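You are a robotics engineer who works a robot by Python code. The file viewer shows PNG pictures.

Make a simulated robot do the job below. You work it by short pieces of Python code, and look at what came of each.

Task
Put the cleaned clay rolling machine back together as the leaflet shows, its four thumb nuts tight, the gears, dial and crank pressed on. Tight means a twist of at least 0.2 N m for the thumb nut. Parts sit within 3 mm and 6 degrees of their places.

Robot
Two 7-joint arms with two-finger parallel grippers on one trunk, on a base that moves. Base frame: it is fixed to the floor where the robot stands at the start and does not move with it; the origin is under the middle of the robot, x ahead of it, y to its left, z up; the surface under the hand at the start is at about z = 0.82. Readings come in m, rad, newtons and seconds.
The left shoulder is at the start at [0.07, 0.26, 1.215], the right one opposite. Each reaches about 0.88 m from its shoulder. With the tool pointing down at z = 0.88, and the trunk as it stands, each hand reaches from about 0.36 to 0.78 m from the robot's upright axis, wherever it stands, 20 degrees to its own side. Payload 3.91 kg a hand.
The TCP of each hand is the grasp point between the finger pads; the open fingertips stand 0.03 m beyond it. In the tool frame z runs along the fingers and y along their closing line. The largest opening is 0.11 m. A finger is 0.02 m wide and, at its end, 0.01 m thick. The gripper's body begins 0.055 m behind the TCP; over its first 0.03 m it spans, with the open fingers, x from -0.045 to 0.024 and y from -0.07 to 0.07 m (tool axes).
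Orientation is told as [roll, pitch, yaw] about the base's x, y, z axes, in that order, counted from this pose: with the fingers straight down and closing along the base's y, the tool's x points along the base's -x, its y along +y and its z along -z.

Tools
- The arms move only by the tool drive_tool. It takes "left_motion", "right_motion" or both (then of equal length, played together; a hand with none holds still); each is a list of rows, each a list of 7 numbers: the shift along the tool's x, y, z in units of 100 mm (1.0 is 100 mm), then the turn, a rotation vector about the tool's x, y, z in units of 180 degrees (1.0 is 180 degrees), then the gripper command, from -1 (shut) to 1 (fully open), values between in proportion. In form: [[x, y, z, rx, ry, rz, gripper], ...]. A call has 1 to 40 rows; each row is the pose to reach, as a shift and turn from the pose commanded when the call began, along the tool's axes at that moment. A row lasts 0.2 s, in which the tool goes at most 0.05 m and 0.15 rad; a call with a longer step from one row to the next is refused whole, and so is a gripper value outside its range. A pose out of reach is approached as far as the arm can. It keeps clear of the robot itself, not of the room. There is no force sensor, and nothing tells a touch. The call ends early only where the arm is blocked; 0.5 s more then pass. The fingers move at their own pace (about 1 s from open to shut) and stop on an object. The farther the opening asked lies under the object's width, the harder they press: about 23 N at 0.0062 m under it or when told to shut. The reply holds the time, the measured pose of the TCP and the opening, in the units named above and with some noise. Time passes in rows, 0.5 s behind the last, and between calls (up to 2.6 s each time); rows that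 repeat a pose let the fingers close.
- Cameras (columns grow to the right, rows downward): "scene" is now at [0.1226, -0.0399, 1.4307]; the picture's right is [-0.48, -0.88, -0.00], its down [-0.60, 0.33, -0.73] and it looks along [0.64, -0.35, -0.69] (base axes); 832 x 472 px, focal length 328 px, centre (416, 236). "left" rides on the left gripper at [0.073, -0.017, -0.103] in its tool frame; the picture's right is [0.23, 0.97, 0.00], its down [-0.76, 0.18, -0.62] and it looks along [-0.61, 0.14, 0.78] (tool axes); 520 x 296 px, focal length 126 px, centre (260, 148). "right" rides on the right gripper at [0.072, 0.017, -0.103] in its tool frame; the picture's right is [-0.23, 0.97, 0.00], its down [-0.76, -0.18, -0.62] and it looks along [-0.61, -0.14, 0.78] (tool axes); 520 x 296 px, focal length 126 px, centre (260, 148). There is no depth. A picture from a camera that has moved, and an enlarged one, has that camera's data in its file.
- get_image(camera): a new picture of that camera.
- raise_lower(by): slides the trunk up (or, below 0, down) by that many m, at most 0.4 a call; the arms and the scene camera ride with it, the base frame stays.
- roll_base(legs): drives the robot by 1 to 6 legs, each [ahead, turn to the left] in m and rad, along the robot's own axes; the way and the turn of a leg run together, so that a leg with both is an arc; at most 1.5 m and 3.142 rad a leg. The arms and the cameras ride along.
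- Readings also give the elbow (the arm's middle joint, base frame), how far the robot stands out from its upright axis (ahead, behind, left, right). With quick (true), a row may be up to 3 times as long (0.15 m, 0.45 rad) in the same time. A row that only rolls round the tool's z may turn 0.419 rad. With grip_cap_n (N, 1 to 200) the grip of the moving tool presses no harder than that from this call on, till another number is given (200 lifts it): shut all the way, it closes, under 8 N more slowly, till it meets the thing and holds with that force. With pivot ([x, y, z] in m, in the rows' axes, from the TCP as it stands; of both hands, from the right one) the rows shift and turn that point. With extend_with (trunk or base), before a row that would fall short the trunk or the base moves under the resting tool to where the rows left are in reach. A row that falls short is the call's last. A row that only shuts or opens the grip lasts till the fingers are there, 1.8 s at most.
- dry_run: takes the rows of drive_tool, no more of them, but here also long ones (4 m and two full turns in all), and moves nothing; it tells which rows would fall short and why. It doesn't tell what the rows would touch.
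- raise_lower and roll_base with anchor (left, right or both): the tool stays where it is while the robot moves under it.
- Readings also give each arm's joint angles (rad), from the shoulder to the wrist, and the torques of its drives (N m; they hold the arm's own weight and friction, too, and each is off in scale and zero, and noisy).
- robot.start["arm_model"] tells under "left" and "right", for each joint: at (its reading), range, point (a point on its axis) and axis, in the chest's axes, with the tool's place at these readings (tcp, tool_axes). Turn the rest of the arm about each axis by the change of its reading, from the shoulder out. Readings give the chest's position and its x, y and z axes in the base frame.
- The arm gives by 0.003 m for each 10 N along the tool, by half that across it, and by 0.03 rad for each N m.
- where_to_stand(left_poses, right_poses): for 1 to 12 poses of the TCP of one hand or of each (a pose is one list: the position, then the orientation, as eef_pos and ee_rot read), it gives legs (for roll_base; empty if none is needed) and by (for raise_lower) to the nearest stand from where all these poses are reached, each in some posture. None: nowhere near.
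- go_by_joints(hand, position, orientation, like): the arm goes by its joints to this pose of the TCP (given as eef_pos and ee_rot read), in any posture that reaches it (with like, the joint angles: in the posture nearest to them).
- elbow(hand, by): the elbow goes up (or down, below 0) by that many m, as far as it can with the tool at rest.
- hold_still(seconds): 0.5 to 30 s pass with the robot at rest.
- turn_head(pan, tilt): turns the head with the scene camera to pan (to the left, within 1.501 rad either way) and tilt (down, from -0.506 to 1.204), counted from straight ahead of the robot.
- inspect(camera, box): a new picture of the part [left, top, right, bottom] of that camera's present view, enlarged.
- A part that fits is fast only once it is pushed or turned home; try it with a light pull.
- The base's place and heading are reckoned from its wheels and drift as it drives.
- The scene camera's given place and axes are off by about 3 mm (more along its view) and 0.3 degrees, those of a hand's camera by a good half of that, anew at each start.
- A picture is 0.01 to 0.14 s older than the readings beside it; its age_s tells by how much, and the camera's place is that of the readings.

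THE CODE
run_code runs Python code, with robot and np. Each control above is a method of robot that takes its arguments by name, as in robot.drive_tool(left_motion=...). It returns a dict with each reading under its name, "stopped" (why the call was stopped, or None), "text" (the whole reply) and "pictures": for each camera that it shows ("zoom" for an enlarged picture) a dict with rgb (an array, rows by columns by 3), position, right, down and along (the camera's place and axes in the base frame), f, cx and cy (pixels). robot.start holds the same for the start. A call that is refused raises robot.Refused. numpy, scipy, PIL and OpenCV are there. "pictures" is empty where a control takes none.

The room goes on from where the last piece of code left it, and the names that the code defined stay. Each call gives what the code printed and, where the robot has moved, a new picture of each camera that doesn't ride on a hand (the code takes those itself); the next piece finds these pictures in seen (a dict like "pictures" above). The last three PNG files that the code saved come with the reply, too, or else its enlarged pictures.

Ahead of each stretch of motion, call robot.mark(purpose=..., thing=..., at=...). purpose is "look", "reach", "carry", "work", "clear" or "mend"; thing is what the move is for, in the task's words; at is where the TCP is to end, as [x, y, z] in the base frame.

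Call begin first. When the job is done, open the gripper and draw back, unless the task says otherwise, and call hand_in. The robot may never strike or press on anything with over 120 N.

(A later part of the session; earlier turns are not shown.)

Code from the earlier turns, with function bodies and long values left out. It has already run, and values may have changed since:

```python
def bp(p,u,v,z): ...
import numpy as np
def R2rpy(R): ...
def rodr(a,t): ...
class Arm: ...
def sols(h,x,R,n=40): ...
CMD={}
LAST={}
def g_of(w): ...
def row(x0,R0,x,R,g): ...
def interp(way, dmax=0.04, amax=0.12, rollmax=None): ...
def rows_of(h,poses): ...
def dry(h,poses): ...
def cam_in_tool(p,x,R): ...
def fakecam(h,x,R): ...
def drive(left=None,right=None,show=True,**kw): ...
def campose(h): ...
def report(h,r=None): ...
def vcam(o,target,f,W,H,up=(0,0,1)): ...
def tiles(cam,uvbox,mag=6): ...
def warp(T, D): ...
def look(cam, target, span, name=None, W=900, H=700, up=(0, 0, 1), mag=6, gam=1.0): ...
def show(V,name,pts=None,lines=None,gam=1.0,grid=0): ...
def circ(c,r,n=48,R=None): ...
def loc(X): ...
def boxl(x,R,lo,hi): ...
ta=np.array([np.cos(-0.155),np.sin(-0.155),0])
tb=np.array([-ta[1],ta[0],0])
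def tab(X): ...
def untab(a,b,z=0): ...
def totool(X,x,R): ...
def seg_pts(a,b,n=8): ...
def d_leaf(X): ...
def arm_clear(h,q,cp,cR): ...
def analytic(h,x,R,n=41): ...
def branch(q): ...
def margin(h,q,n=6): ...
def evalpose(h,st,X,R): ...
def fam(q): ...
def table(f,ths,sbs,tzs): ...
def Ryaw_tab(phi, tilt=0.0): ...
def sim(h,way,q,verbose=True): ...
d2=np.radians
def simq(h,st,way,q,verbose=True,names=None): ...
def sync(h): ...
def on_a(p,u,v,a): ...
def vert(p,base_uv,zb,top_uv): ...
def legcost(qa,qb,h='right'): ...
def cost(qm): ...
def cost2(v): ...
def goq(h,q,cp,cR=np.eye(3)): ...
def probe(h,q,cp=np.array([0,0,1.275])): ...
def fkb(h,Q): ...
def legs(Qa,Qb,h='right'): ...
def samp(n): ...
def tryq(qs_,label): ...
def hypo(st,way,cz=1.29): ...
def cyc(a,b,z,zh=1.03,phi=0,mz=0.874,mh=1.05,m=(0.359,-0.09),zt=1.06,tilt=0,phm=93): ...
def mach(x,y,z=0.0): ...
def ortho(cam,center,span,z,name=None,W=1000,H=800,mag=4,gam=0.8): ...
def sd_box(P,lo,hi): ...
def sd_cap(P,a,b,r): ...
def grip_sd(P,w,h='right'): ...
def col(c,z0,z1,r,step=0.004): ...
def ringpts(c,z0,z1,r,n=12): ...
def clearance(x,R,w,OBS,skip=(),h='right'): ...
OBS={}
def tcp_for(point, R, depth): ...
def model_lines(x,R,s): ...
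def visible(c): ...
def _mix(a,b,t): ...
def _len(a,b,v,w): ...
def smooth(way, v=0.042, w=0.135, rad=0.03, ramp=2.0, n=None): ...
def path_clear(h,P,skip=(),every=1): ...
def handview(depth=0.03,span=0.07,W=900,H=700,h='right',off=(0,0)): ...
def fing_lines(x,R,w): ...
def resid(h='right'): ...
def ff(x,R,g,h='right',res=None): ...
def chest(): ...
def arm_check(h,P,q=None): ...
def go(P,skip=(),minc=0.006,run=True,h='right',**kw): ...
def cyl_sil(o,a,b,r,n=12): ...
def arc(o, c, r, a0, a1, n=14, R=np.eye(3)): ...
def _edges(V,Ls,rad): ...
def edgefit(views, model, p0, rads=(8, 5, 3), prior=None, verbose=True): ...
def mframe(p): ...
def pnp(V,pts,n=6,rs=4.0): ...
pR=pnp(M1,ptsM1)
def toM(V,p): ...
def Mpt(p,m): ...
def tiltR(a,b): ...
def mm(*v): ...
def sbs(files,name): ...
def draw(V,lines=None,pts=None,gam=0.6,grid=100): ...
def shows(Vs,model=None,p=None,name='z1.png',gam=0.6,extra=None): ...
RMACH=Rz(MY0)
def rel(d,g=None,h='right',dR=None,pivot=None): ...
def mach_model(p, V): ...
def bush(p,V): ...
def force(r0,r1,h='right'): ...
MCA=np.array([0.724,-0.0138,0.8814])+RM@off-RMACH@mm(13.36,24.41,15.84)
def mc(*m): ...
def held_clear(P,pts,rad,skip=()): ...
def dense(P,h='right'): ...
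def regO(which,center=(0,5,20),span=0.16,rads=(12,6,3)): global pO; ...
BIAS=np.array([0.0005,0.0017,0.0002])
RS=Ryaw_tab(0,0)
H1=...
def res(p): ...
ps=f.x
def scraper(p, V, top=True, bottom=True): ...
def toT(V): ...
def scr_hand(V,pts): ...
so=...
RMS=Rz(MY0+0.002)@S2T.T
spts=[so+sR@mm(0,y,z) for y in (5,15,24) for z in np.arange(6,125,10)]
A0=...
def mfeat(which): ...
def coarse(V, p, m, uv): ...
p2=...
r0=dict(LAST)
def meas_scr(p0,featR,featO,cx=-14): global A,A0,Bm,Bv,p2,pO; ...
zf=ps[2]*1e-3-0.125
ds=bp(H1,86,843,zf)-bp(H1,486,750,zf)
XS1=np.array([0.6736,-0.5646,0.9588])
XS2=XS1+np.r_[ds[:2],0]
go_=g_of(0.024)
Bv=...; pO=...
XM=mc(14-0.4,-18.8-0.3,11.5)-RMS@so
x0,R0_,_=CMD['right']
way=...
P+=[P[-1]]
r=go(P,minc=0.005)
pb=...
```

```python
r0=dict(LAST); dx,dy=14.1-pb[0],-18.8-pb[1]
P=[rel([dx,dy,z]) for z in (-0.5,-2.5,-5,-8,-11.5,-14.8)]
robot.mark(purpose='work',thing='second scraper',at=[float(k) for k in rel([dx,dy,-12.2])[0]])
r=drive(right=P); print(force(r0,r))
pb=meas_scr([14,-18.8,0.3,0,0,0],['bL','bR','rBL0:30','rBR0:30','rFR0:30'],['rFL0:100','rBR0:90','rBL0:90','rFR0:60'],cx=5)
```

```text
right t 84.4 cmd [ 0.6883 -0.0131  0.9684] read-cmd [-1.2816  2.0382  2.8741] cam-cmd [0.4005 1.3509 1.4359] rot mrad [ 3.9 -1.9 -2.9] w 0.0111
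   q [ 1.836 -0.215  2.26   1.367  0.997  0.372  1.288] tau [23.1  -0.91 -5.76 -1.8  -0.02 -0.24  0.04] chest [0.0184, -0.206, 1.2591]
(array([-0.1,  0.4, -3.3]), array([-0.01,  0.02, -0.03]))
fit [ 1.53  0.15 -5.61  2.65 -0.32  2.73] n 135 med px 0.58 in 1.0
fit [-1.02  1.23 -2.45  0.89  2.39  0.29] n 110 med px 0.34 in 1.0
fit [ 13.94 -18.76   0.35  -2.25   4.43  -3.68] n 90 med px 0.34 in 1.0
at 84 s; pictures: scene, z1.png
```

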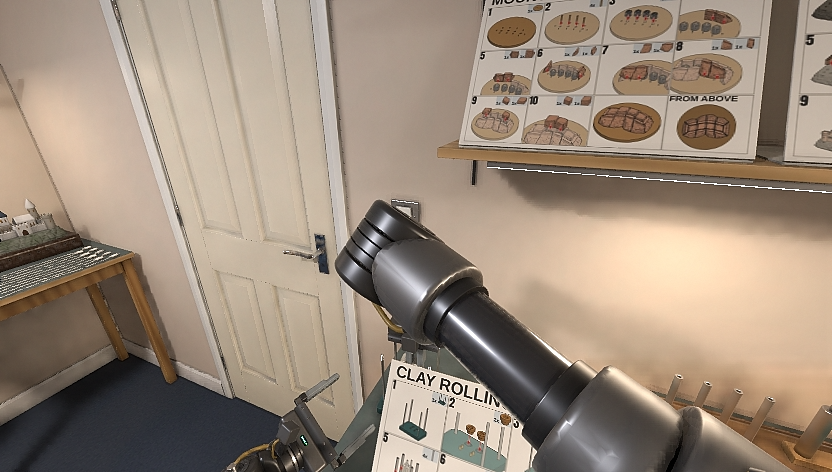

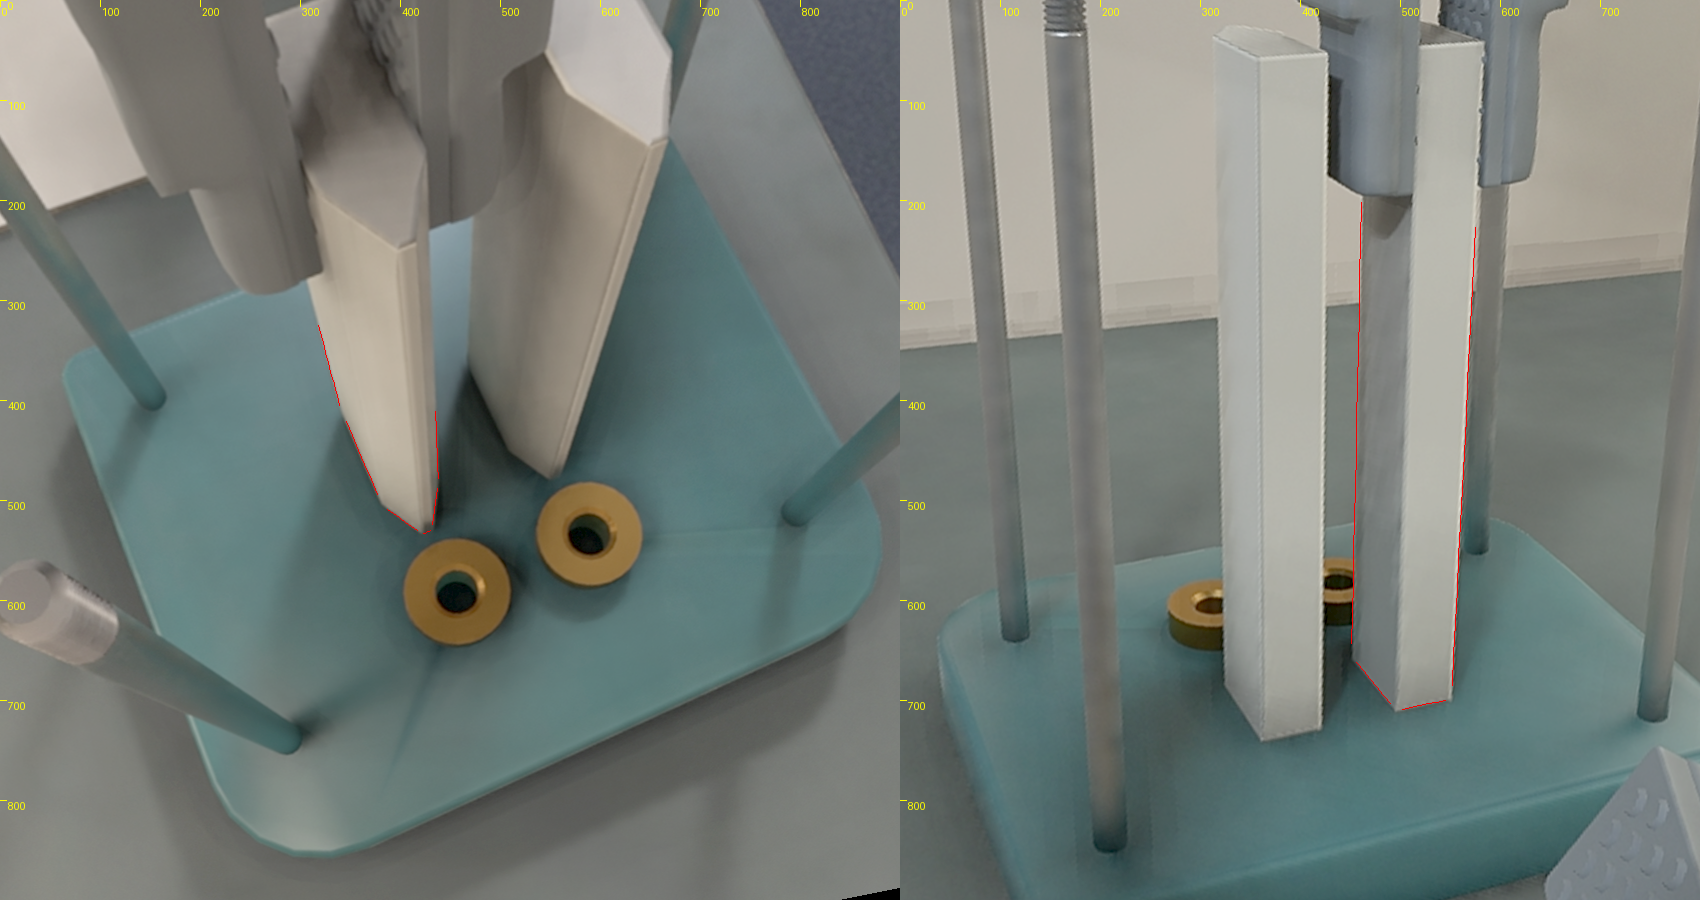

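```python
OBS['sR']=np.vstack([col(mc(14+dx_,-18.8+dy_,0),0.84,MCA[2]+0.126,0.001,0.006) for dx_,dy_ in [(-5,1),(5,1),(-5,11),(5,11),(-5,21),(5,21),(0,29)]])
RP={'r1':untab(0.5165,-0.887,0.959),'r2':untab(0.5172,-0.9686,0.959)}
def shaft_tcp(top,R,tilt,gap=0.003):
    return tcp_for(np.array(top)+[0,0,gap+0.010*abs(np.sin(tilt))],R,0.030)
def bestq(x,R):
    cp,cR=chest(); Q=[q for q in analytic('right',cR.T@(x-cp),cR.T@R,n=31) if fam(q)=='F+']
    if not Q: return None
    q=max(Q,key=lambda q:margin('right',q,7)); return round(margin('right',q,7),2),np.round(q,2)
for n in RP:
    for phi,tl in [(-39,-8),(-39,-12),(-55,-14),(-39,-20),(-39,-25),(-39,-30),(141,10),(120,14),(141,22),(141,28),(120,28),(100,32)]:
        R=Ryaw_tab(d2(phi),d2(tl)); x=shaft_tcp(RP[n],R,d2(tl)); print(n,phi,tl,bestq(x,R),bestq(x+[0,0,0.03],R),clearance(x,R,0.024,OBS,skip=(n,)))
```

```text
r1 -39 -8 (np.float64(0.44), array([2.5 , 1.45, 1.57, 0.47, 0.97, 0.78, 0.96])) (np.float64(0.29), array([2.68, 1.39, 1.41, 0.53, 0.97, 0.81, 0.93])) (0.0306, 'wall', 'cam')
r1 -39 -12 (np.float64(0.6), array([2.33, 1.31, 1.64, 0.77, 0.87, 0.56, 0.83])) (np.float64(0.5), array([2.41, 1.29, 1.5 , 0.74, 0.97, 0.56, 0.9 ])) (0.0387, 'wall', 'cam')
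r1 -55 -14 (np.float64(0.69), array([2.25, 1.26, 1.72, 0.85, 0.77, 0.55, 1.06])) (np.float64(0.6), array([2.31, 1.23, 1.59, 0.83, 0.87, 0.56, 1.12])) (0.0398, 'wall', 'body')
r1 -39 -20 (np.float64(0.69), array([2.19, 1.18, 1.69, 1.05, 0.77, 0.28, 0.73])) (np.float64(0.64), array([2.32, 1.15, 1.58, 1.08, 0.77, 0.33, 0.7 ])) (0.0476, 'r2', 'tip')
r1 -39 -25 (np.float64(0.78), array([2.18, 1.13, 1.72, 1.19, 0.68, 0.15, 0.66])) (np.float64(0.69), array([2.2 , 1.1 , 1.61, 1.19, 0.77, 0.15, 0.71])) (0.0481, 'r2', 'tip')
r1 -39 -30 (np.float64(0.79), array([ 2.06,  1.08,  1.75,  1.28,  0.68, -0.01,  0.69])) (np.float64(0.77), array([2.19, 1.05, 1.65, 1.31, 0.68, 0.03, 0.65])) (0.0486, 'r2', 'tip')
r1 141 10 (np.float64(0.54), array([ 2.42,  1.36,  1.62,  0.68,  0.87,  0.66, -2.3 ])) (np.float64(0.44), array([ 2.52,  1.33,  1.47,  0.65,  0.97,  0.67, -2.23])) (0.0459, 'wall', 'body')
r1 120 14 (np.float64(0.69), array([ 2.22,  1.26,  1.73,  0.83,  0.77,  0.58, -1.98])) (np.float64(0.6), array([ 2.36,  1.22,  1.62,  0.86,  0.77,  0.62, -2.01])) (0.0373, 'wall', 'body')
r1 141 22 (np.float64(0.6), array([ 2.01,  1.16,  1.69,  1.07,  0.87,  0.15, -2.32])) (np.float64(0.6), array([ 2.16,  1.13,  1.58,  1.1 ,  0.87,  0.2 , -2.36])) (0.0477, 'r2', 'tip')
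r1 141 28 (np.float64(0.62), array([ 1.98,  1.1 ,  1.73,  1.22,  0.77,  0.  , -2.38])) (np.float64(0.6), array([ 2.  ,  1.07,  1.62,  1.23,  0.87, -0.  , -2.34])) (0.0484, 'r2', 'tip')
r1 120 28 (np.float64(0.77), array([ 1.89,  1.05,  1.8 ,  1.17,  0.68,  0.18, -1.97])) (np.float64(0.83), array([ 2.11,  1.03,  1.73,  1.22,  0.58,  0.25, -2.08])) (0.048, 'wall', 'body')
r1 100 32 (np.float64(0.72), array([ 1.72,  1.01,  1.84,  1.06,  0.68,  0.36, -1.5 ])) (np.float64(0.79), array([ 1.84,  0.99,  1.76,  1.09,  0.68,  0.39, -1.55])) (0.0372, 'wall', 'body')
r2 -39 -8 None None (0.0298, 'wall', 'cam')
r2 -39 -12 None None (0.0378, 'wall', 'cam')
r2 -55 -14 None None (0.039, 'wall', 'body')
r2 -39 -20 (np.float64(0.05), array([2.91, 1.46, 1.11, 0.56, 0.77, 0.55, 0.74])) (np.float64(0.01), array([2.96, 1.4 , 1.09, 0.61, 0.77, 0.58, 0.71])) (0.0412, 'r1', 'finger')
r2 -39 -25 (np.float64(0.6), array([2.19, 1.4 , 1.54, 0.72, 0.87, 0.23, 0.86])) (np.float64(0.53), array([2.44, 1.35, 1.33, 0.77, 0.87, 0.28, 0.82])) (0.04, 'r1', 'finger')
r2 -39 -30 (np.float64(0.69), array([2.11, 1.32, 1.62, 0.92, 0.77, 0.08, 0.77])) (np.float64(0.64), array([2.32, 1.28, 1.45, 0.96, 0.77, 0.13, 0.72])) (0.0384, 'r1', 'finger')
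r2 141 10 None None (0.0437, 'r1', 'finger')
r2 120 14 None None (0.0366, 'wall', 'body')
r2 141 22 (np.float64(0.47), array([ 2.5 ,  1.45,  1.34,  0.59,  0.87,  0.39, -2.28])) (np.float64(0.39), array([ 2.57,  1.47,  1.03,  0.45,  1.06,  0.3 , -2.05])) (0.0407, 'r1', 'finger')
r2 141 28 (np.float64(0.62), array([ 2.21,  1.34,  1.57,  0.87,  0.77,  0.16, -2.38])) (np.float64(0.6), array([ 2.25,  1.31,  1.43,  0.86,  0.87,  0.14, -2.32])) (0.0391, 'r1', 'finger')
r2 120 28 (np.float64(0.83), array([ 2.14,  1.29,  1.74,  0.87,  0.58,  0.36, -2.09])) (np.float64(0.77), array([ 2.2 ,  1.26,  1.59,  0.87,  0.68,  0.36, -2.03])) (0.0387, 'r1', 'finger')
r2 100 32 (np.float64(0.66), array([ 1.72,  1.28,  1.9 ,  0.7 ,  0.68,  0.5 , -1.52])) (np.float64(0.78), array([ 2.06,  1.24,  1.78,  0.81,  0.48,  0.57, -1.75])) (0.0362, 'wall', 'body')
at 84 s; pictures: none, as the robot has not moved
```

```python
tl=d2(-11); RG=Ryaw_tab(d2(-42),tl); XG=shaft_tcp(RP['r1'],RG,tl)-BIAS
x0,R0_,_=CMD['right']; go_=g_of(0.019)
P=[(x0+[0,0,0.0025],R0_,go_),(x0+[0,0,0.0025],R0_,go_)]
way=[P[-1],(np.r_[x0[:2],1.02],R0_,go_),(np.r_[(x0+RMACH@mm(90,0,0))[:2],1.02],R0_,go_),(untab(0.35,-0.45,1.01),Ryaw_tab(d2(-15),d2(-4)),g_of(0.024)),(untab(0.42,-0.76,1.02),Ryaw_tab(d2(-38),d2(-10)),g_of(0.024)),(XG+[0,0,0.034],RG,g_of(0.024))]
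P+=smooth(way,rad=[0.02,0.05,0.08,0.06])
print(path_clear('right',dense(P)))
robot.mark(purpose='reach',thing='short-shafted roller',at=[float(k) for k in XG])
r=go(P,skip=('sR','sL'),minc=0.007)
if r:
    H1=look('right',RP['r1']+[0,0,0.0],0.10,W=900,H=900,up=-CMD['right'][1][:,0]); x,R,_=campose('right')
    draw(H1,lines=[circ(RP['r1'],.0125),circ(RP['r1']+[0,0,.026],.004),circ(RP['r1']-[0,0,.12],.0125)]).save('z1.png')
    O4=ortho('right',untab(0.42,-0.90),0.30,0.85,'z2.png',W=900,H=900)
```

```text
(-0.0, 'sL', 'finger', 0)
25 rows (0.0115, 'r1', 'tip', 24) {'q': array([2.45, 1.32, 1.46, 0.65, 1.01, 0.61, 1.01]), 'err': np.float64(0.0), 'leaf': np.float64(0.092), 'shelf': np.float64(0.021), 'marg': np.float64(0.17)} every row is in reach
right t 89.8 cmd [ 0.7493 -0.7984  1.0272] read-cmd [ 0.3388  3.7625 -1.6569] cam-cmd [ 1.0642  1.9461 -0.7108] rot mrad [3.7 0.3 2.7] w 0.0232
   q [2.429 1.311 1.482 0.679 1.005 0.6   0.995] tau [  0.84 -21.66  -3.12  -3.98  -0.27  -0.22   0.01] chest [0.0195, -0.2071, 1.2615]
at 90 s; pictures: scene, z1.png, z2.png
```

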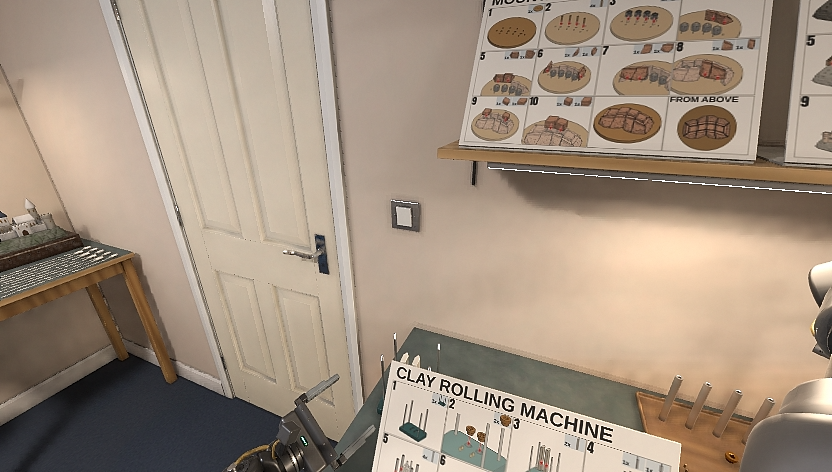

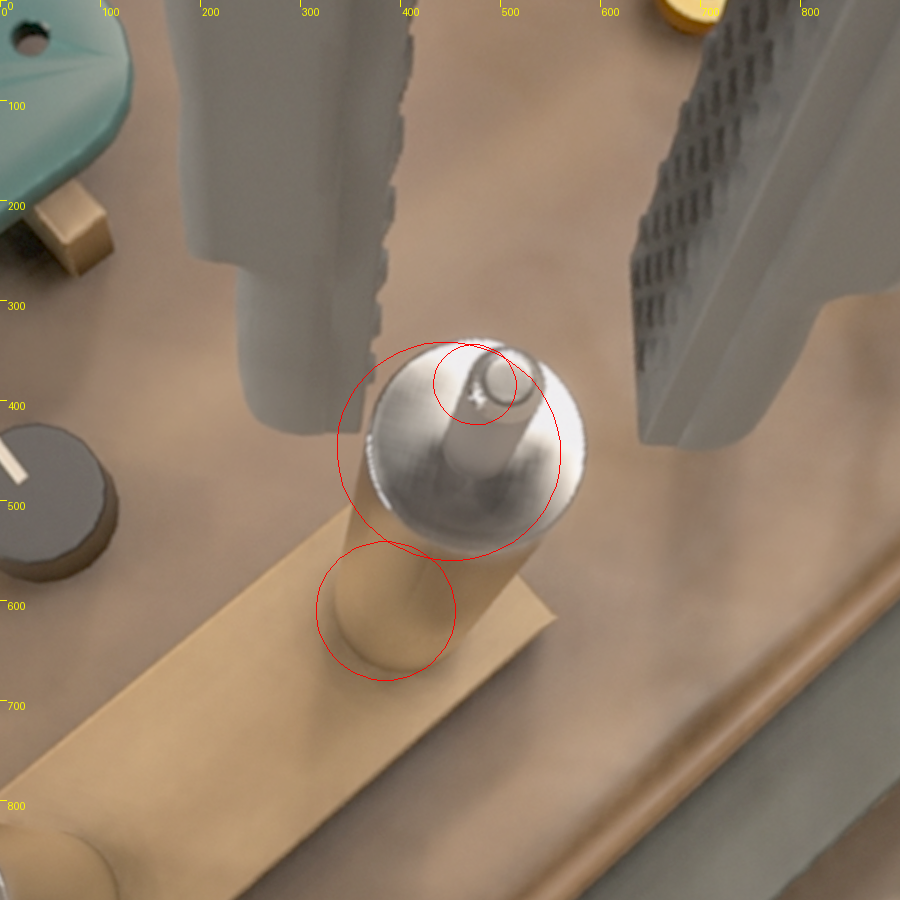

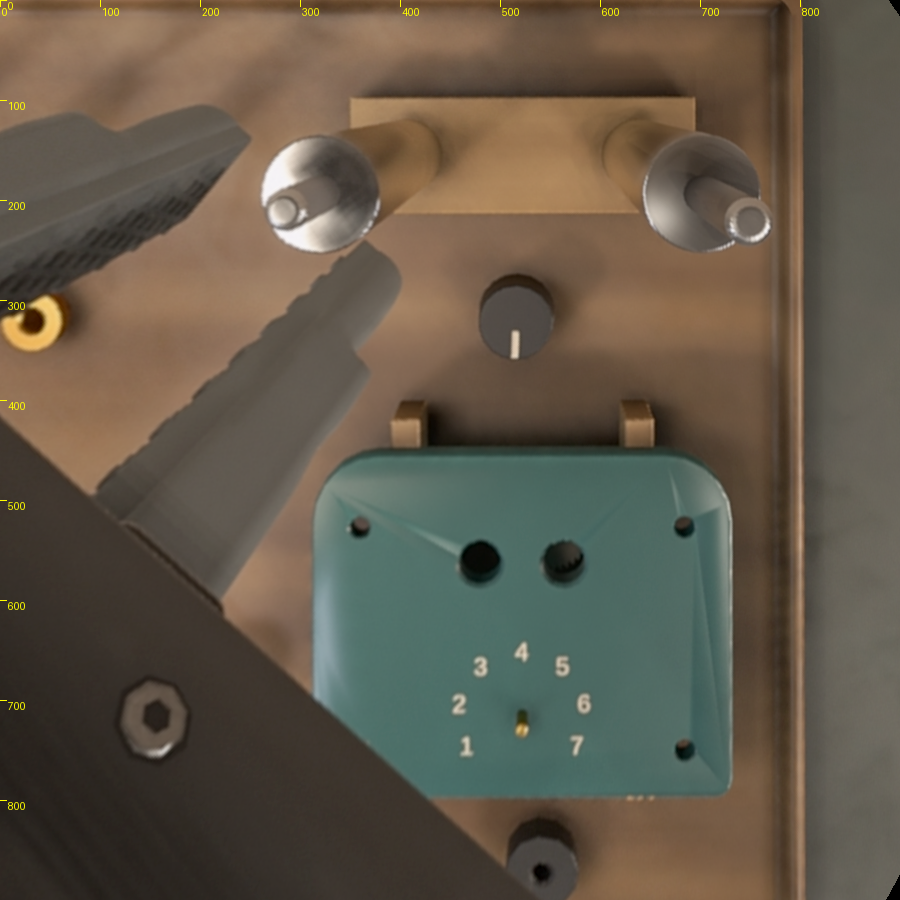

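```python
def roll_top(p,V):
    o=V['position']; c=untab(*mm(*p[:3])); r=p[3]*1e-3
    Ls=[arc(o,c,r,-120,120,24),arc(o,c-[0,0,.120],r,-60,60,10)]+cyl_sil(o,c-[0,0,.11],c-[0,0,.02],r,8)
    return Ls
c0=tab(bp(H1,477,447,0.958))*1e3
p=edgefit([H1],roll_top,[*c0,12.3],rads=(8,5,3),prior=[5,5,3,1]); shows([H1],roll_top,p,extra=lambda V:[circ(untab(*mm(*p[:3]))+[0,0,.026],.003)]); prl=p
print(tab(bp(O4,321,194,p[2]*1e-3)),tab(bp(O4,702,193,p[2]*1e-3)),tab(bp(O4,404,155,p[2]*1e-3-.12)),tab(bp(O4,640,155,p[2]*1e-3-.12)),tab(bp(O4,284,212,p[2]*1e-3+.026)),tab(bp(O4,749,220,p[2]*1e-3+.042)))
for z in (0.85,0.853,0.856): print(z,[np.round(tab(bp(O4,*uv,z)),4) for uv in [(359.5,526.5),(684,526),(684.5,749)]])
```

```text
fit [ 517.73 -884.03  957.53   12.32] n 50 med px 0.64 in 1.0
[ 0.518  -0.8839  0.9575] [ 0.5182 -0.964   0.9575] [ 0.5174 -0.8827  0.8375] [ 0.5174 -0.9648  0.8375] [ 0.5178 -0.8838  0.9835] [ 0.5187 -0.9639  0.9995]
0.85 [array([ 0.3945, -0.8698,  0.85  ]), array([ 0.3947, -0.978 ,  0.85  ]), array([ 0.3203, -0.9782,  0.85  ])]
0.853 [array([ 0.396 , -0.8705,  0.853 ]), array([ 0.3962, -0.9775,  0.853 ]), array([ 0.3226, -0.9777,  0.853 ])]
0.856 [array([ 0.3975, -0.8711,  0.856 ]), array([ 0.3977, -0.977 ,  0.856 ]), array([ 0.3249, -0.9772,  0.856 ])]
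at 90 s; pictures: z1.png
```

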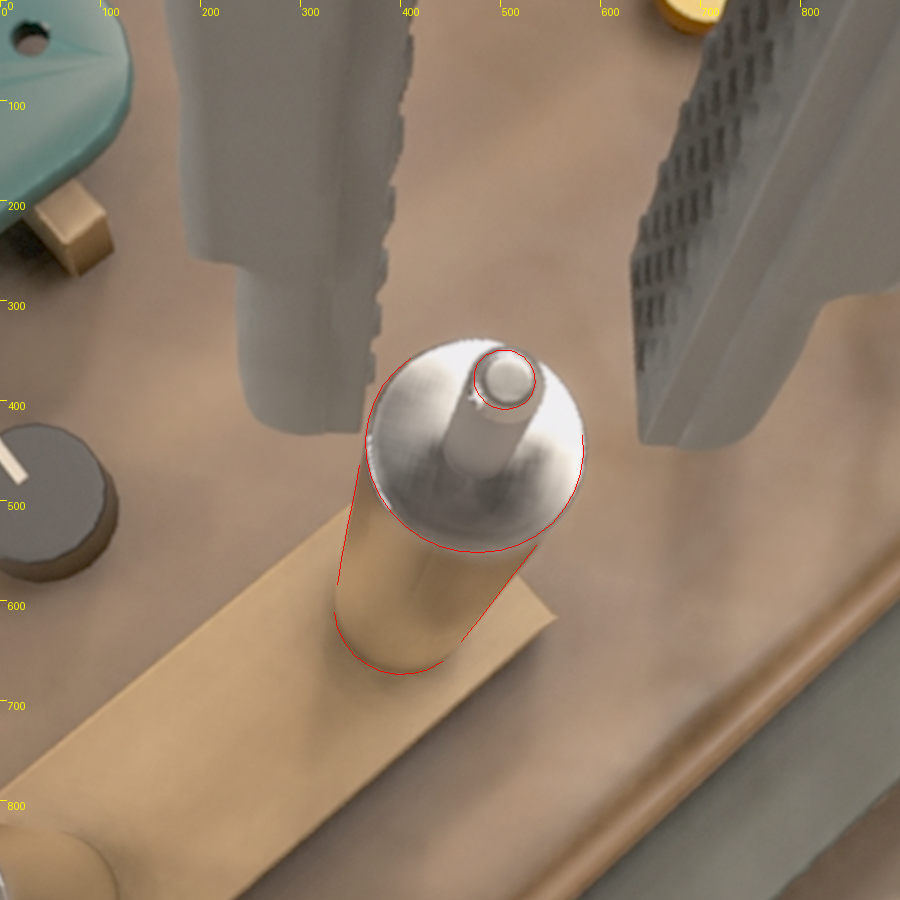

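```python
RP['r1']=untab(*mm(*prl[:3])); RP['r2']=untab(0.5182,-0.9643,0.9575)
x,R,_=campose('right'); d=shaft_tcp(RP['r1'],RG,tl)-x; print(d*1e3)
x0,R0_,g0=CMD['right']; T=(x0+d,R0_,g0)
P=smooth([CMD['right'],(x0+np.r_[d[:2],-0.008],R0_,g0),T],v=0.015,ramp=1.5,rad=0.004); P+=[P[-1],(T[0],T[1],-1.0)]
r=go(P,skip=('r1',),minc=0.007); rfree=dict(LAST)
def roll_held(p,V):
    # p: bottom centre of the body (mm), tilts (mrad), in the frame of V
    o=V['position']; R=tiltR(p[3],p[4]); c=mm(*p[:3]); z=R[:,2]; r=0.0124
    Ls=[]
    if V.get('bot',True): Ls.append(arc(o,c,r,*V.get('ba',(-55,55)),10,R))
    if V.get('top',True): Ls.append(arc(o,c+z*.120,r,*V.get('ta',(-50,50)),10,R))
    S=cyl_sil(o,c+z*V.get('z0',.008),c+z*V.get('z1',.07),r,10); Ls+=[S[i] for i in V.get('sil',(0,1))]
    if V.get('stub'): S=cyl_sil(o,c-z*V['stub'][0],c-z*V['stub'][1],.004,8); Ls+=[S[i] for i in V.get('stubsil',(0,1))]
    return Ls
if r:
    H2=look('right',RP['r1']-[0,0,0.02],0.09,W=900,H=900,up=-CMD['right'][1][:,0]); H2['x'],H2['R'],_=campose('right')
    p=edgefit([H2],roll_held,[*((RP['r1']-[0,0,.12])*1e3),0,0],rads=(16,8,4),prior=[3,3,.3,20,20]); shows([H2],roll_held,p)
    ro=H2['R'].T@(mm(*p[:3])-H2['x']); rax=H2['R'].T@tiltR(p[3],p[4])[:,2]; print(ro,rax)
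```

```text
[  1.1138   2.5007 -34.5614]
6 rows (0.0382, 'wall', 'cam', 2) {'q': array([2.27, 1.35, 1.67, 0.68, 0.93, 0.59, 0.96]), 'err': np.float64(0.0), 'leaf': np.float64(0.151), 'shelf': np.float64(0.049), 'marg': np.float64(0.47)} every row is in reach
right t 91.8 cmd [ 0.7504 -0.7959  0.9926] read-cmd [ 2.125   3.5618 -0.2955] cam-cmd [-0.1135  1.7303  0.4893] rot mrad [ 1.5 -2.3  6. ] w 0.0074
   q [2.271 1.339 1.667 0.693 0.929 0.578 0.949] tau [  1.03 -17.37  -2.7   -3.41  -0.16  -0.26   0.02] chest [0.0191, -0.2071, 1.2616]
fit [ 754.12 -797.83  837.53    1.81    1.46] n 38 med px 0.28 in 1.0
[-0.0245 -0.0002  0.1537] [ 0.1934 -0.0027 -0.9811]
at 92 s; pictures: scene, z1.png
```

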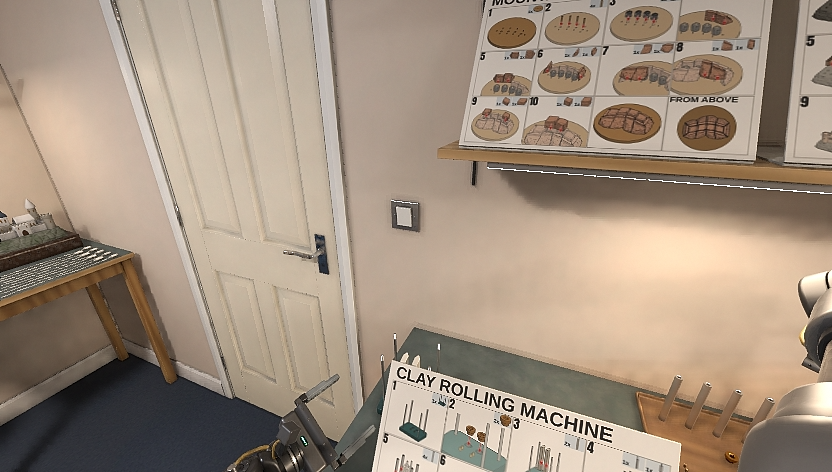

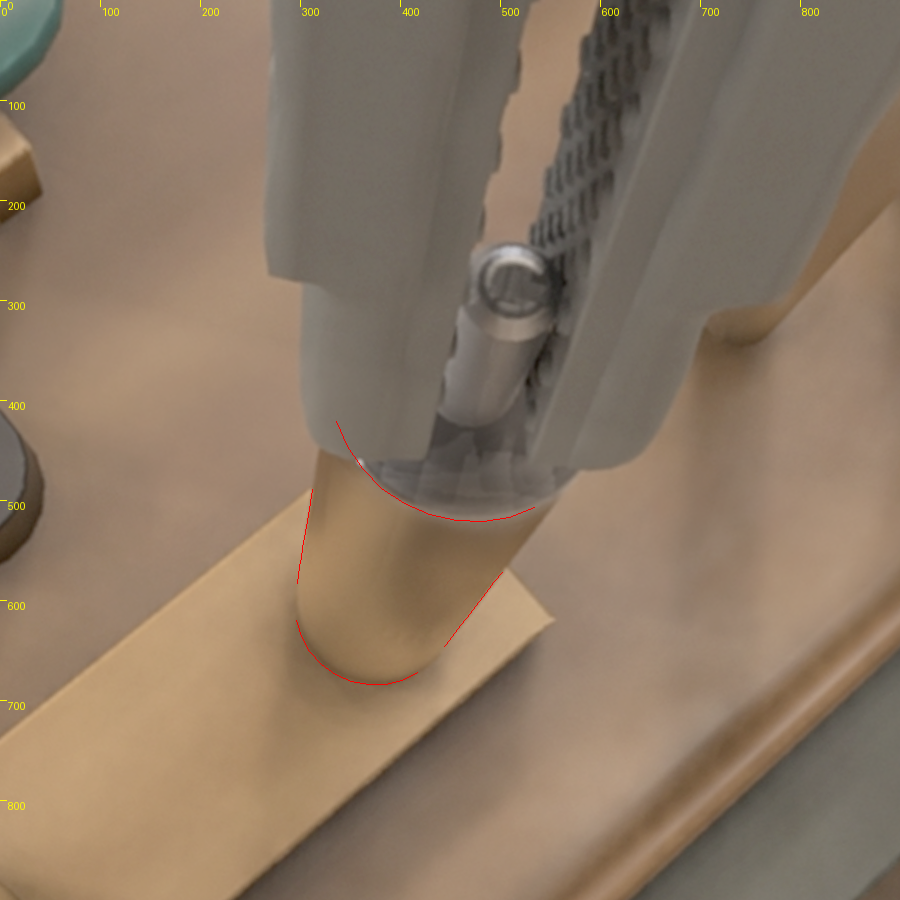

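```python
OBS.pop('r1'); OBS['r2']=np.vstack([ringpts(RP['r2'],0.84,0.959,0.0125),col(RP['r2'],0.958,1.001,0.004)])
OBS['t1']=ringpts(untab(0.5164,-0.6497),0.824,0.953,0.0072,8); OBS['t2']=ringpts(untab(0.5164,-0.700),0.824,0.953,0.0072,8)
OBS['plate']=np.array([np.r_[untab(a,b,0.851),0.001] for a in np.linspace(0.305,0.418,9) for b in np.linspace(-0.994,-0.854,11)]+[np.r_[untab(0.332,-0.924,0.857),0.002]])
def at(bottom,R): return (np.array(bottom)-R@ro,R,-1)
RM=Ryaw_tab(d2(5),tl); x0,R0_,_=CMD['right']; zc=MCA[2]+0.036
way=[CMD['right'],(x0+[0,0,0.045],R0_,-1),at(untab(0.45,-0.83,0.882),Ryaw_tab(d2(-38),tl)),at(untab(0.40,-0.60,0.875),Ryaw_tab(d2(-25),tl)),at(untab(0.39,-0.35,0.87),Ryaw_tab(d2(-10),tl)),at(mc(85,76,30),RM),at(mc(-14,72,26),RM),at(mc(-14,30,24),RM)]
P=smooth(way,v=0.036,rad=[0.018,0.05,0.08,0.08,0.04,0.022],ramp=3.5); P+=[P[-1]]
rpts=[ro+rax*z for z in np.arange(0.008,0.115,0.01)]
print(held_clear(dense(P)[:-8],rpts,0.0125),held_clear(dense(P),[ro-rax*0.011],0.004))
robot.mark(purpose='carry',thing='short-shafted roller',at=[float(k) for k in at(mc(-14,25,6),RM)[0]])
r=go(P,minc=0.006)
def views(cm,zR=25,zO=50,sR=0.17,sO=0.15):
    global A0,Bv
    A0=look('right',Mpt(pR,(cm[0],cm[1],zR)),sR,W=900,H=900,up=-CMD['right'][1][:,0]); Bv=look('left',Mpt(pO,(cm[0],cm[1],zO)),sO,W=800,H=900)
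if r:
    print(force(rfree,r)); views((-8,15))
    ex_=lambda V:[l for x_ in(-54,54) for y in (-37,37) for l in cyl_sil(V['position'],mm(x_,y,0),mm(x_,y,30),.003,2)]+[circ(mm(14,25,6),.01)]
    Bm=toM(Bv,pO); Bm['stub']=(0.001,0.012)
    shows([toM(A0,p2),Bm],roll_held,[-14,30,24,0,0],extra=ex_)
```

```text
(0.0217, 'rBR', 112) (0.0034, 'bL', 125)
30 rows (0.0244, 'sL', 'tip', 28) {'q': array([ 1.81, -0.31,  2.04,  1.3 ,  1.05,  0.29,  1.39]), 'err': np.float64(0.0), 'leaf': np.float64(0.118), 'shelf': np.float64(0.022), 'marg': np.float64(0.09)} every row is in reach
right t 98.2 cmd [0.724  0.0102 1.0165] read-cmd [ 1.0274  3.8068 -1.3953] cam-cmd [ 1.6592  2.7667 -0.9066] rot mrad [ 0.7 -1.6  4.7] w 0.0074
   q [ 1.838 -0.302  2.101  1.309  0.997  0.321  1.356] tau [26.28  0.02 -7.6  -2.44 -0.36 -0.13  0.02] chest [0.0194, -0.2066, 1.2591]
(array([15.8,  0.2, 40.3]), array([-1.6 ,  2.05,  0.31]))
at 98 s; pictures: scene, z1.png
```

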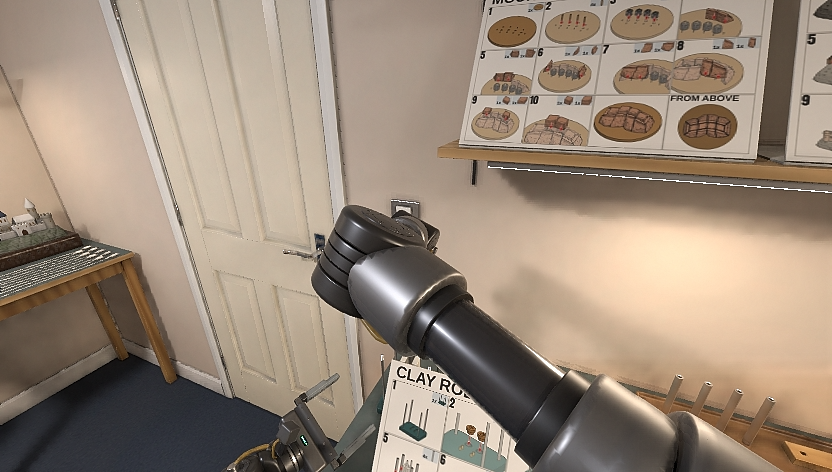

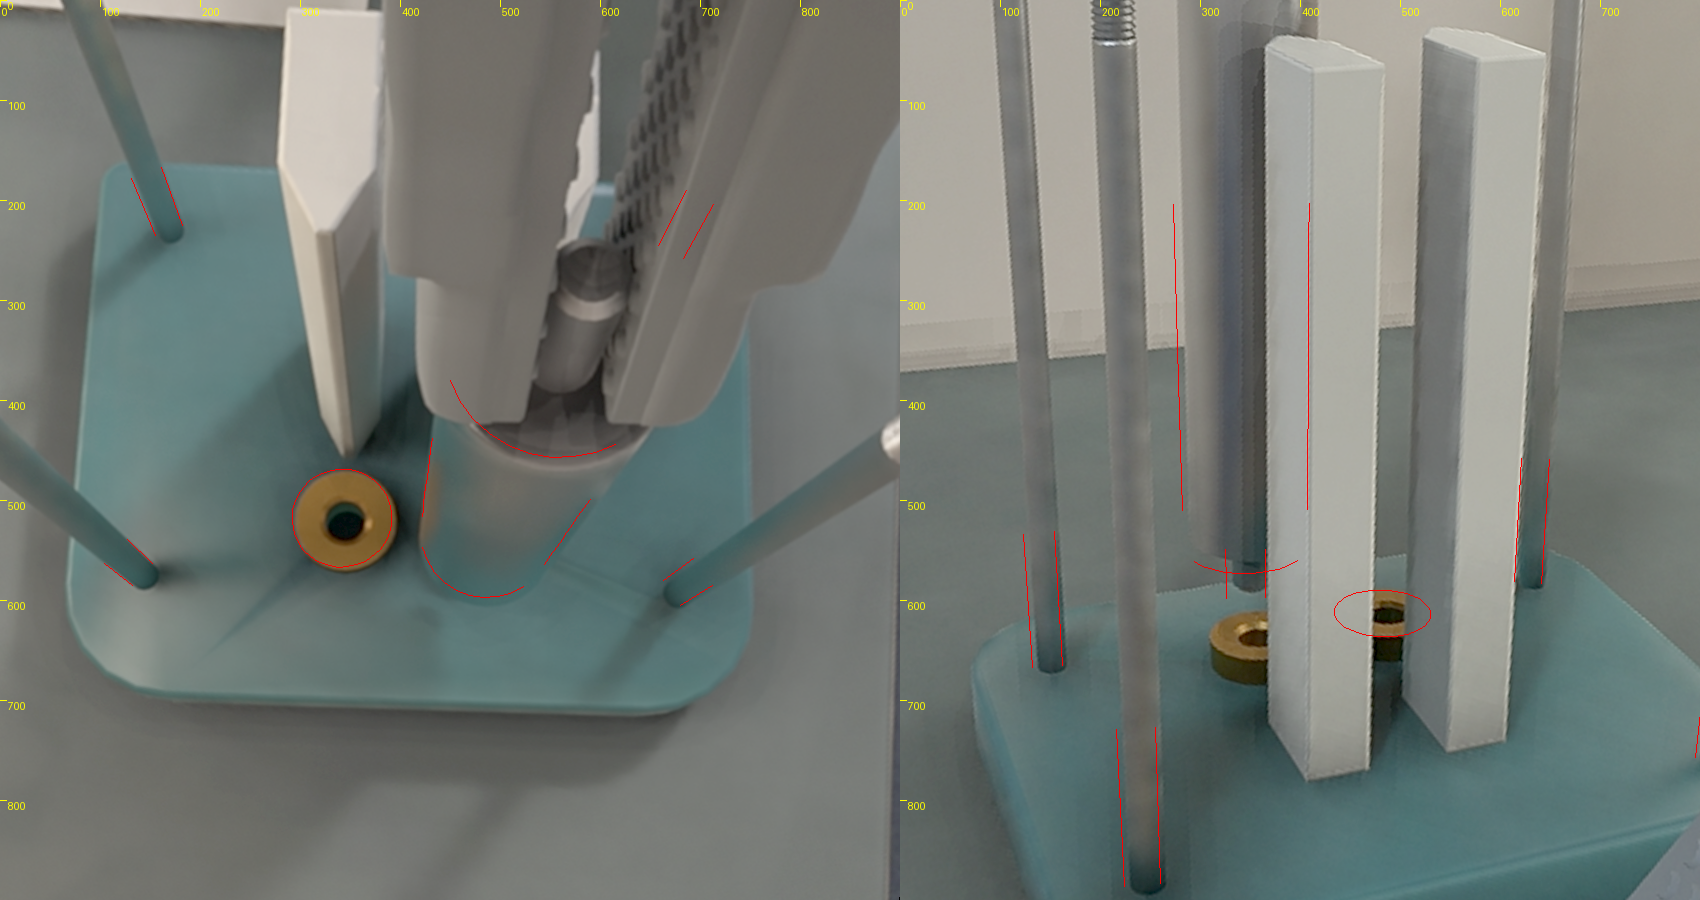

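```python
p2=edgefit([A0],mfeat(['bR','rBL0:60','rBR0:60','rFR0:60']),p2,rads=(10,5,3),prior=[3,3,3,3,3,3])
pO=edgefit([Bv],mfeat(['bL-170:-20','rFL0:100','rBL0:90']),pO,rads=(10,5,3),prior=[1,1,3,1,1,1])
A=toM(A0,p2); Bm=toM(Bv,pO); Bm.update(top=False,sil=(1,),z0=0.004,z1=0.10,ba=(-60,-25),stub=(0.006,0.008),stubsil=(1,))
def rm(p,V):
    Ls=roll_held(p,V)
    if V['cam']=='left': R=tiltR(p[3],p[4]); Ls.append(arc(V['position'],mm(*p[:3])-R[:,2]*p[5]*1e-3,0.003,-50,50,8,R))
    return Ls
pb=edgefit([A,Bm],rm,[-13.3,30.5,24,0,0,10],rads=(8,5,3),prior=[3,3,1,20,20,2]); shows([A,Bm],rm,pb,extra=ex_)
```

```text
fit [ 1.93  0.66 -4.4   3.1  -0.46  2.76] n 111 med px 0.61 in 1.0
fit [-1.13  0.37 -2.31  0.91  2.49  0.33] n 66 med px 0.36 in 1.0
fit [-13.09  31.51  24.37   5.06  -0.27  10.54] n 71 med px 0.47 in 0.94
at 98 s; pictures: z1.png
```

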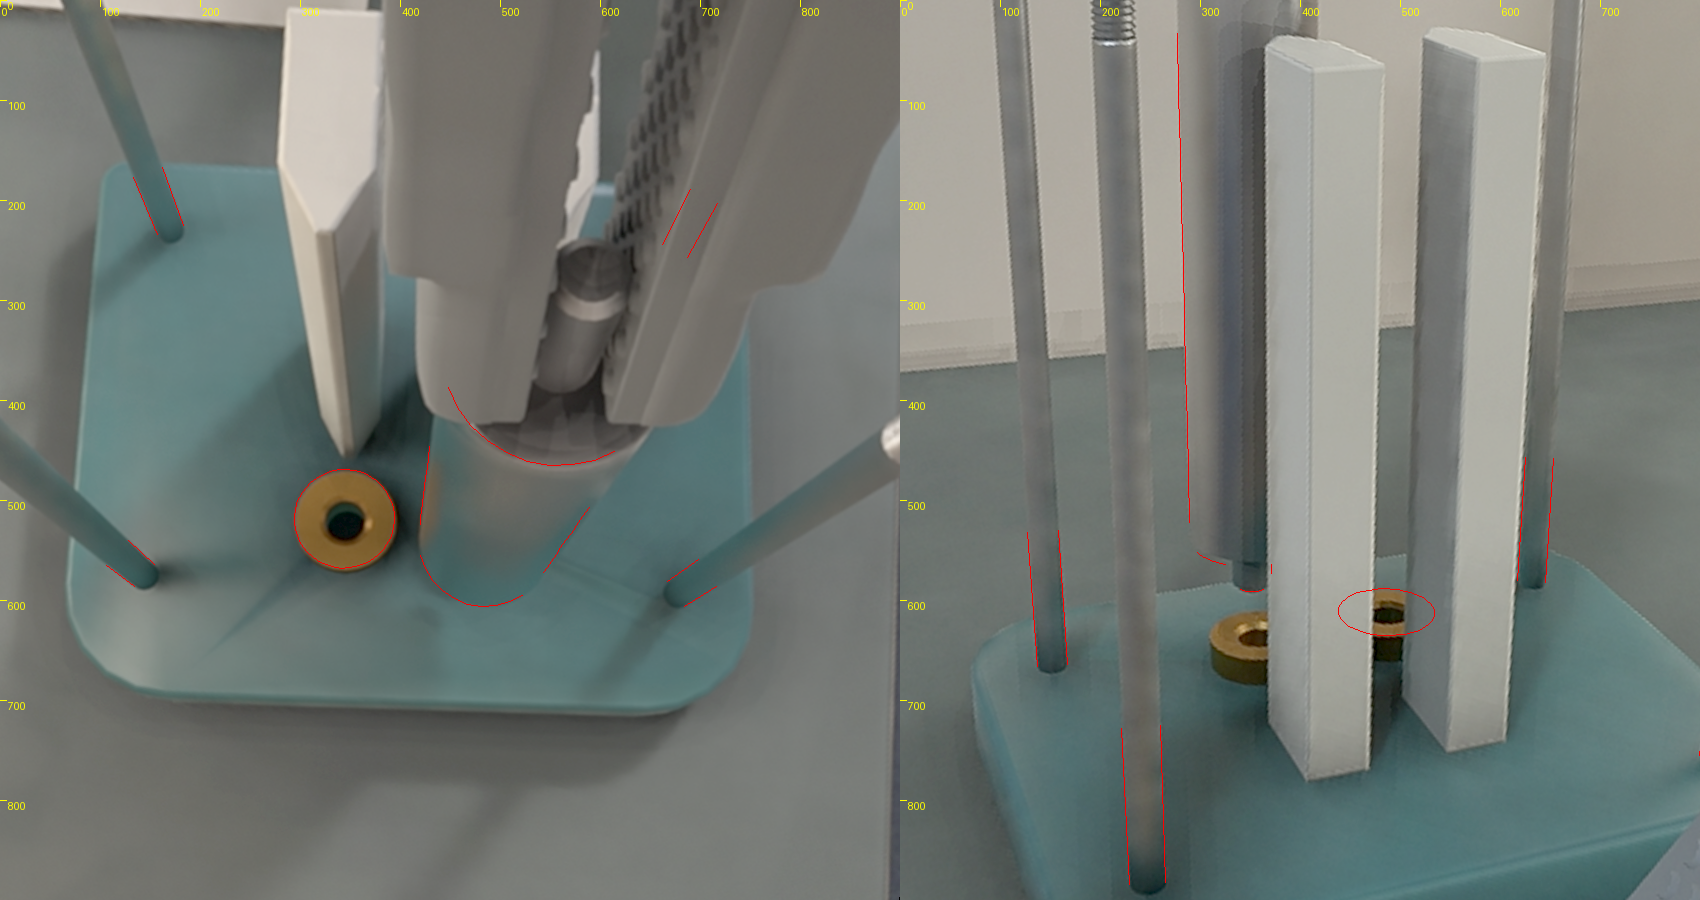

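```python
r0=dict(LAST); dx,dy=-14-pb[0],25.2-pb[1]; piv=mc(*pb[:3]); dR=[-pb[3],-pb[4],0]
f_=lambda s,z:rel([dx*s,dy*s,z],dR=np.array(dR)*s,pivot=piv)
P=[f_(0.45,-2),f_(0.9,-4),f_(1,-5.5),f_(1,-7),f_(1,-9.5),f_(1,-13),f_(1,-17),f_(1,-20.3)]
robot.mark(purpose='work',thing='short-shafted roller',at=[float(k) for k in f_(1,-18.4)[0]])
r=drive(right=P); print(force(r0,r)); views((-8,15))
p2=edgefit([A0],mfeat(['bR','rBL0:60','rBR0:60','rFR0:60']),p2,rads=(14,6,3),prior=[3,3,3,3,3,3])
pO=edgefit([Bv],mfeat(['rFL0:100','rBL0:90']),pO,rads=(10,5,3),prior=[1,1,3,1,1,1])
A=toM(A0,p2); Bm=toM(Bv,pO); Bm.update(top=False,sil=(1,),z0=0.004,z1=0.10,ba=(-60,-25))
pb=edgefit([A,Bm],roll_held,[-14,25,6.3,0,0],rads=(8,5,3),prior=[3,3,3,20,20]); shows([A,Bm],roll_held,pb,extra=ex_)
```

```text
right t 100.8 cmd [0.7186 0.0116 0.9962] read-cmd [0.4457 2.5378 0.3723] cam-cmd [0.7808 2.0536 1.8304] rot mrad [ 1.2 -5.7  4.4] w 0.0074
   q [ 1.808 -0.318  2.105  1.325  0.976  0.29   1.358] tau [26.79  0.12 -7.58 -2.25 -0.34 -0.17  0.06] chest [0.0195, -0.2066, 1.2591]
(array([ 0.1, -0.2,  0.7]), array([-0.01,  0.05, -0.03]))
fit [ 1.63  0.72 -3.38  3.4  -0.49  2.79] n 111 med px 0.56 in 1.0
fit [-1.06  0.38 -2.35  0.95  2.54  0.34] n 57 med px 0.39 in 1.0
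fit [-13.39  25.53   6.94   4.02   0.04] n 58 med px 0.43 in 1.0
at 101 s; pictures: scene, z1.png
```

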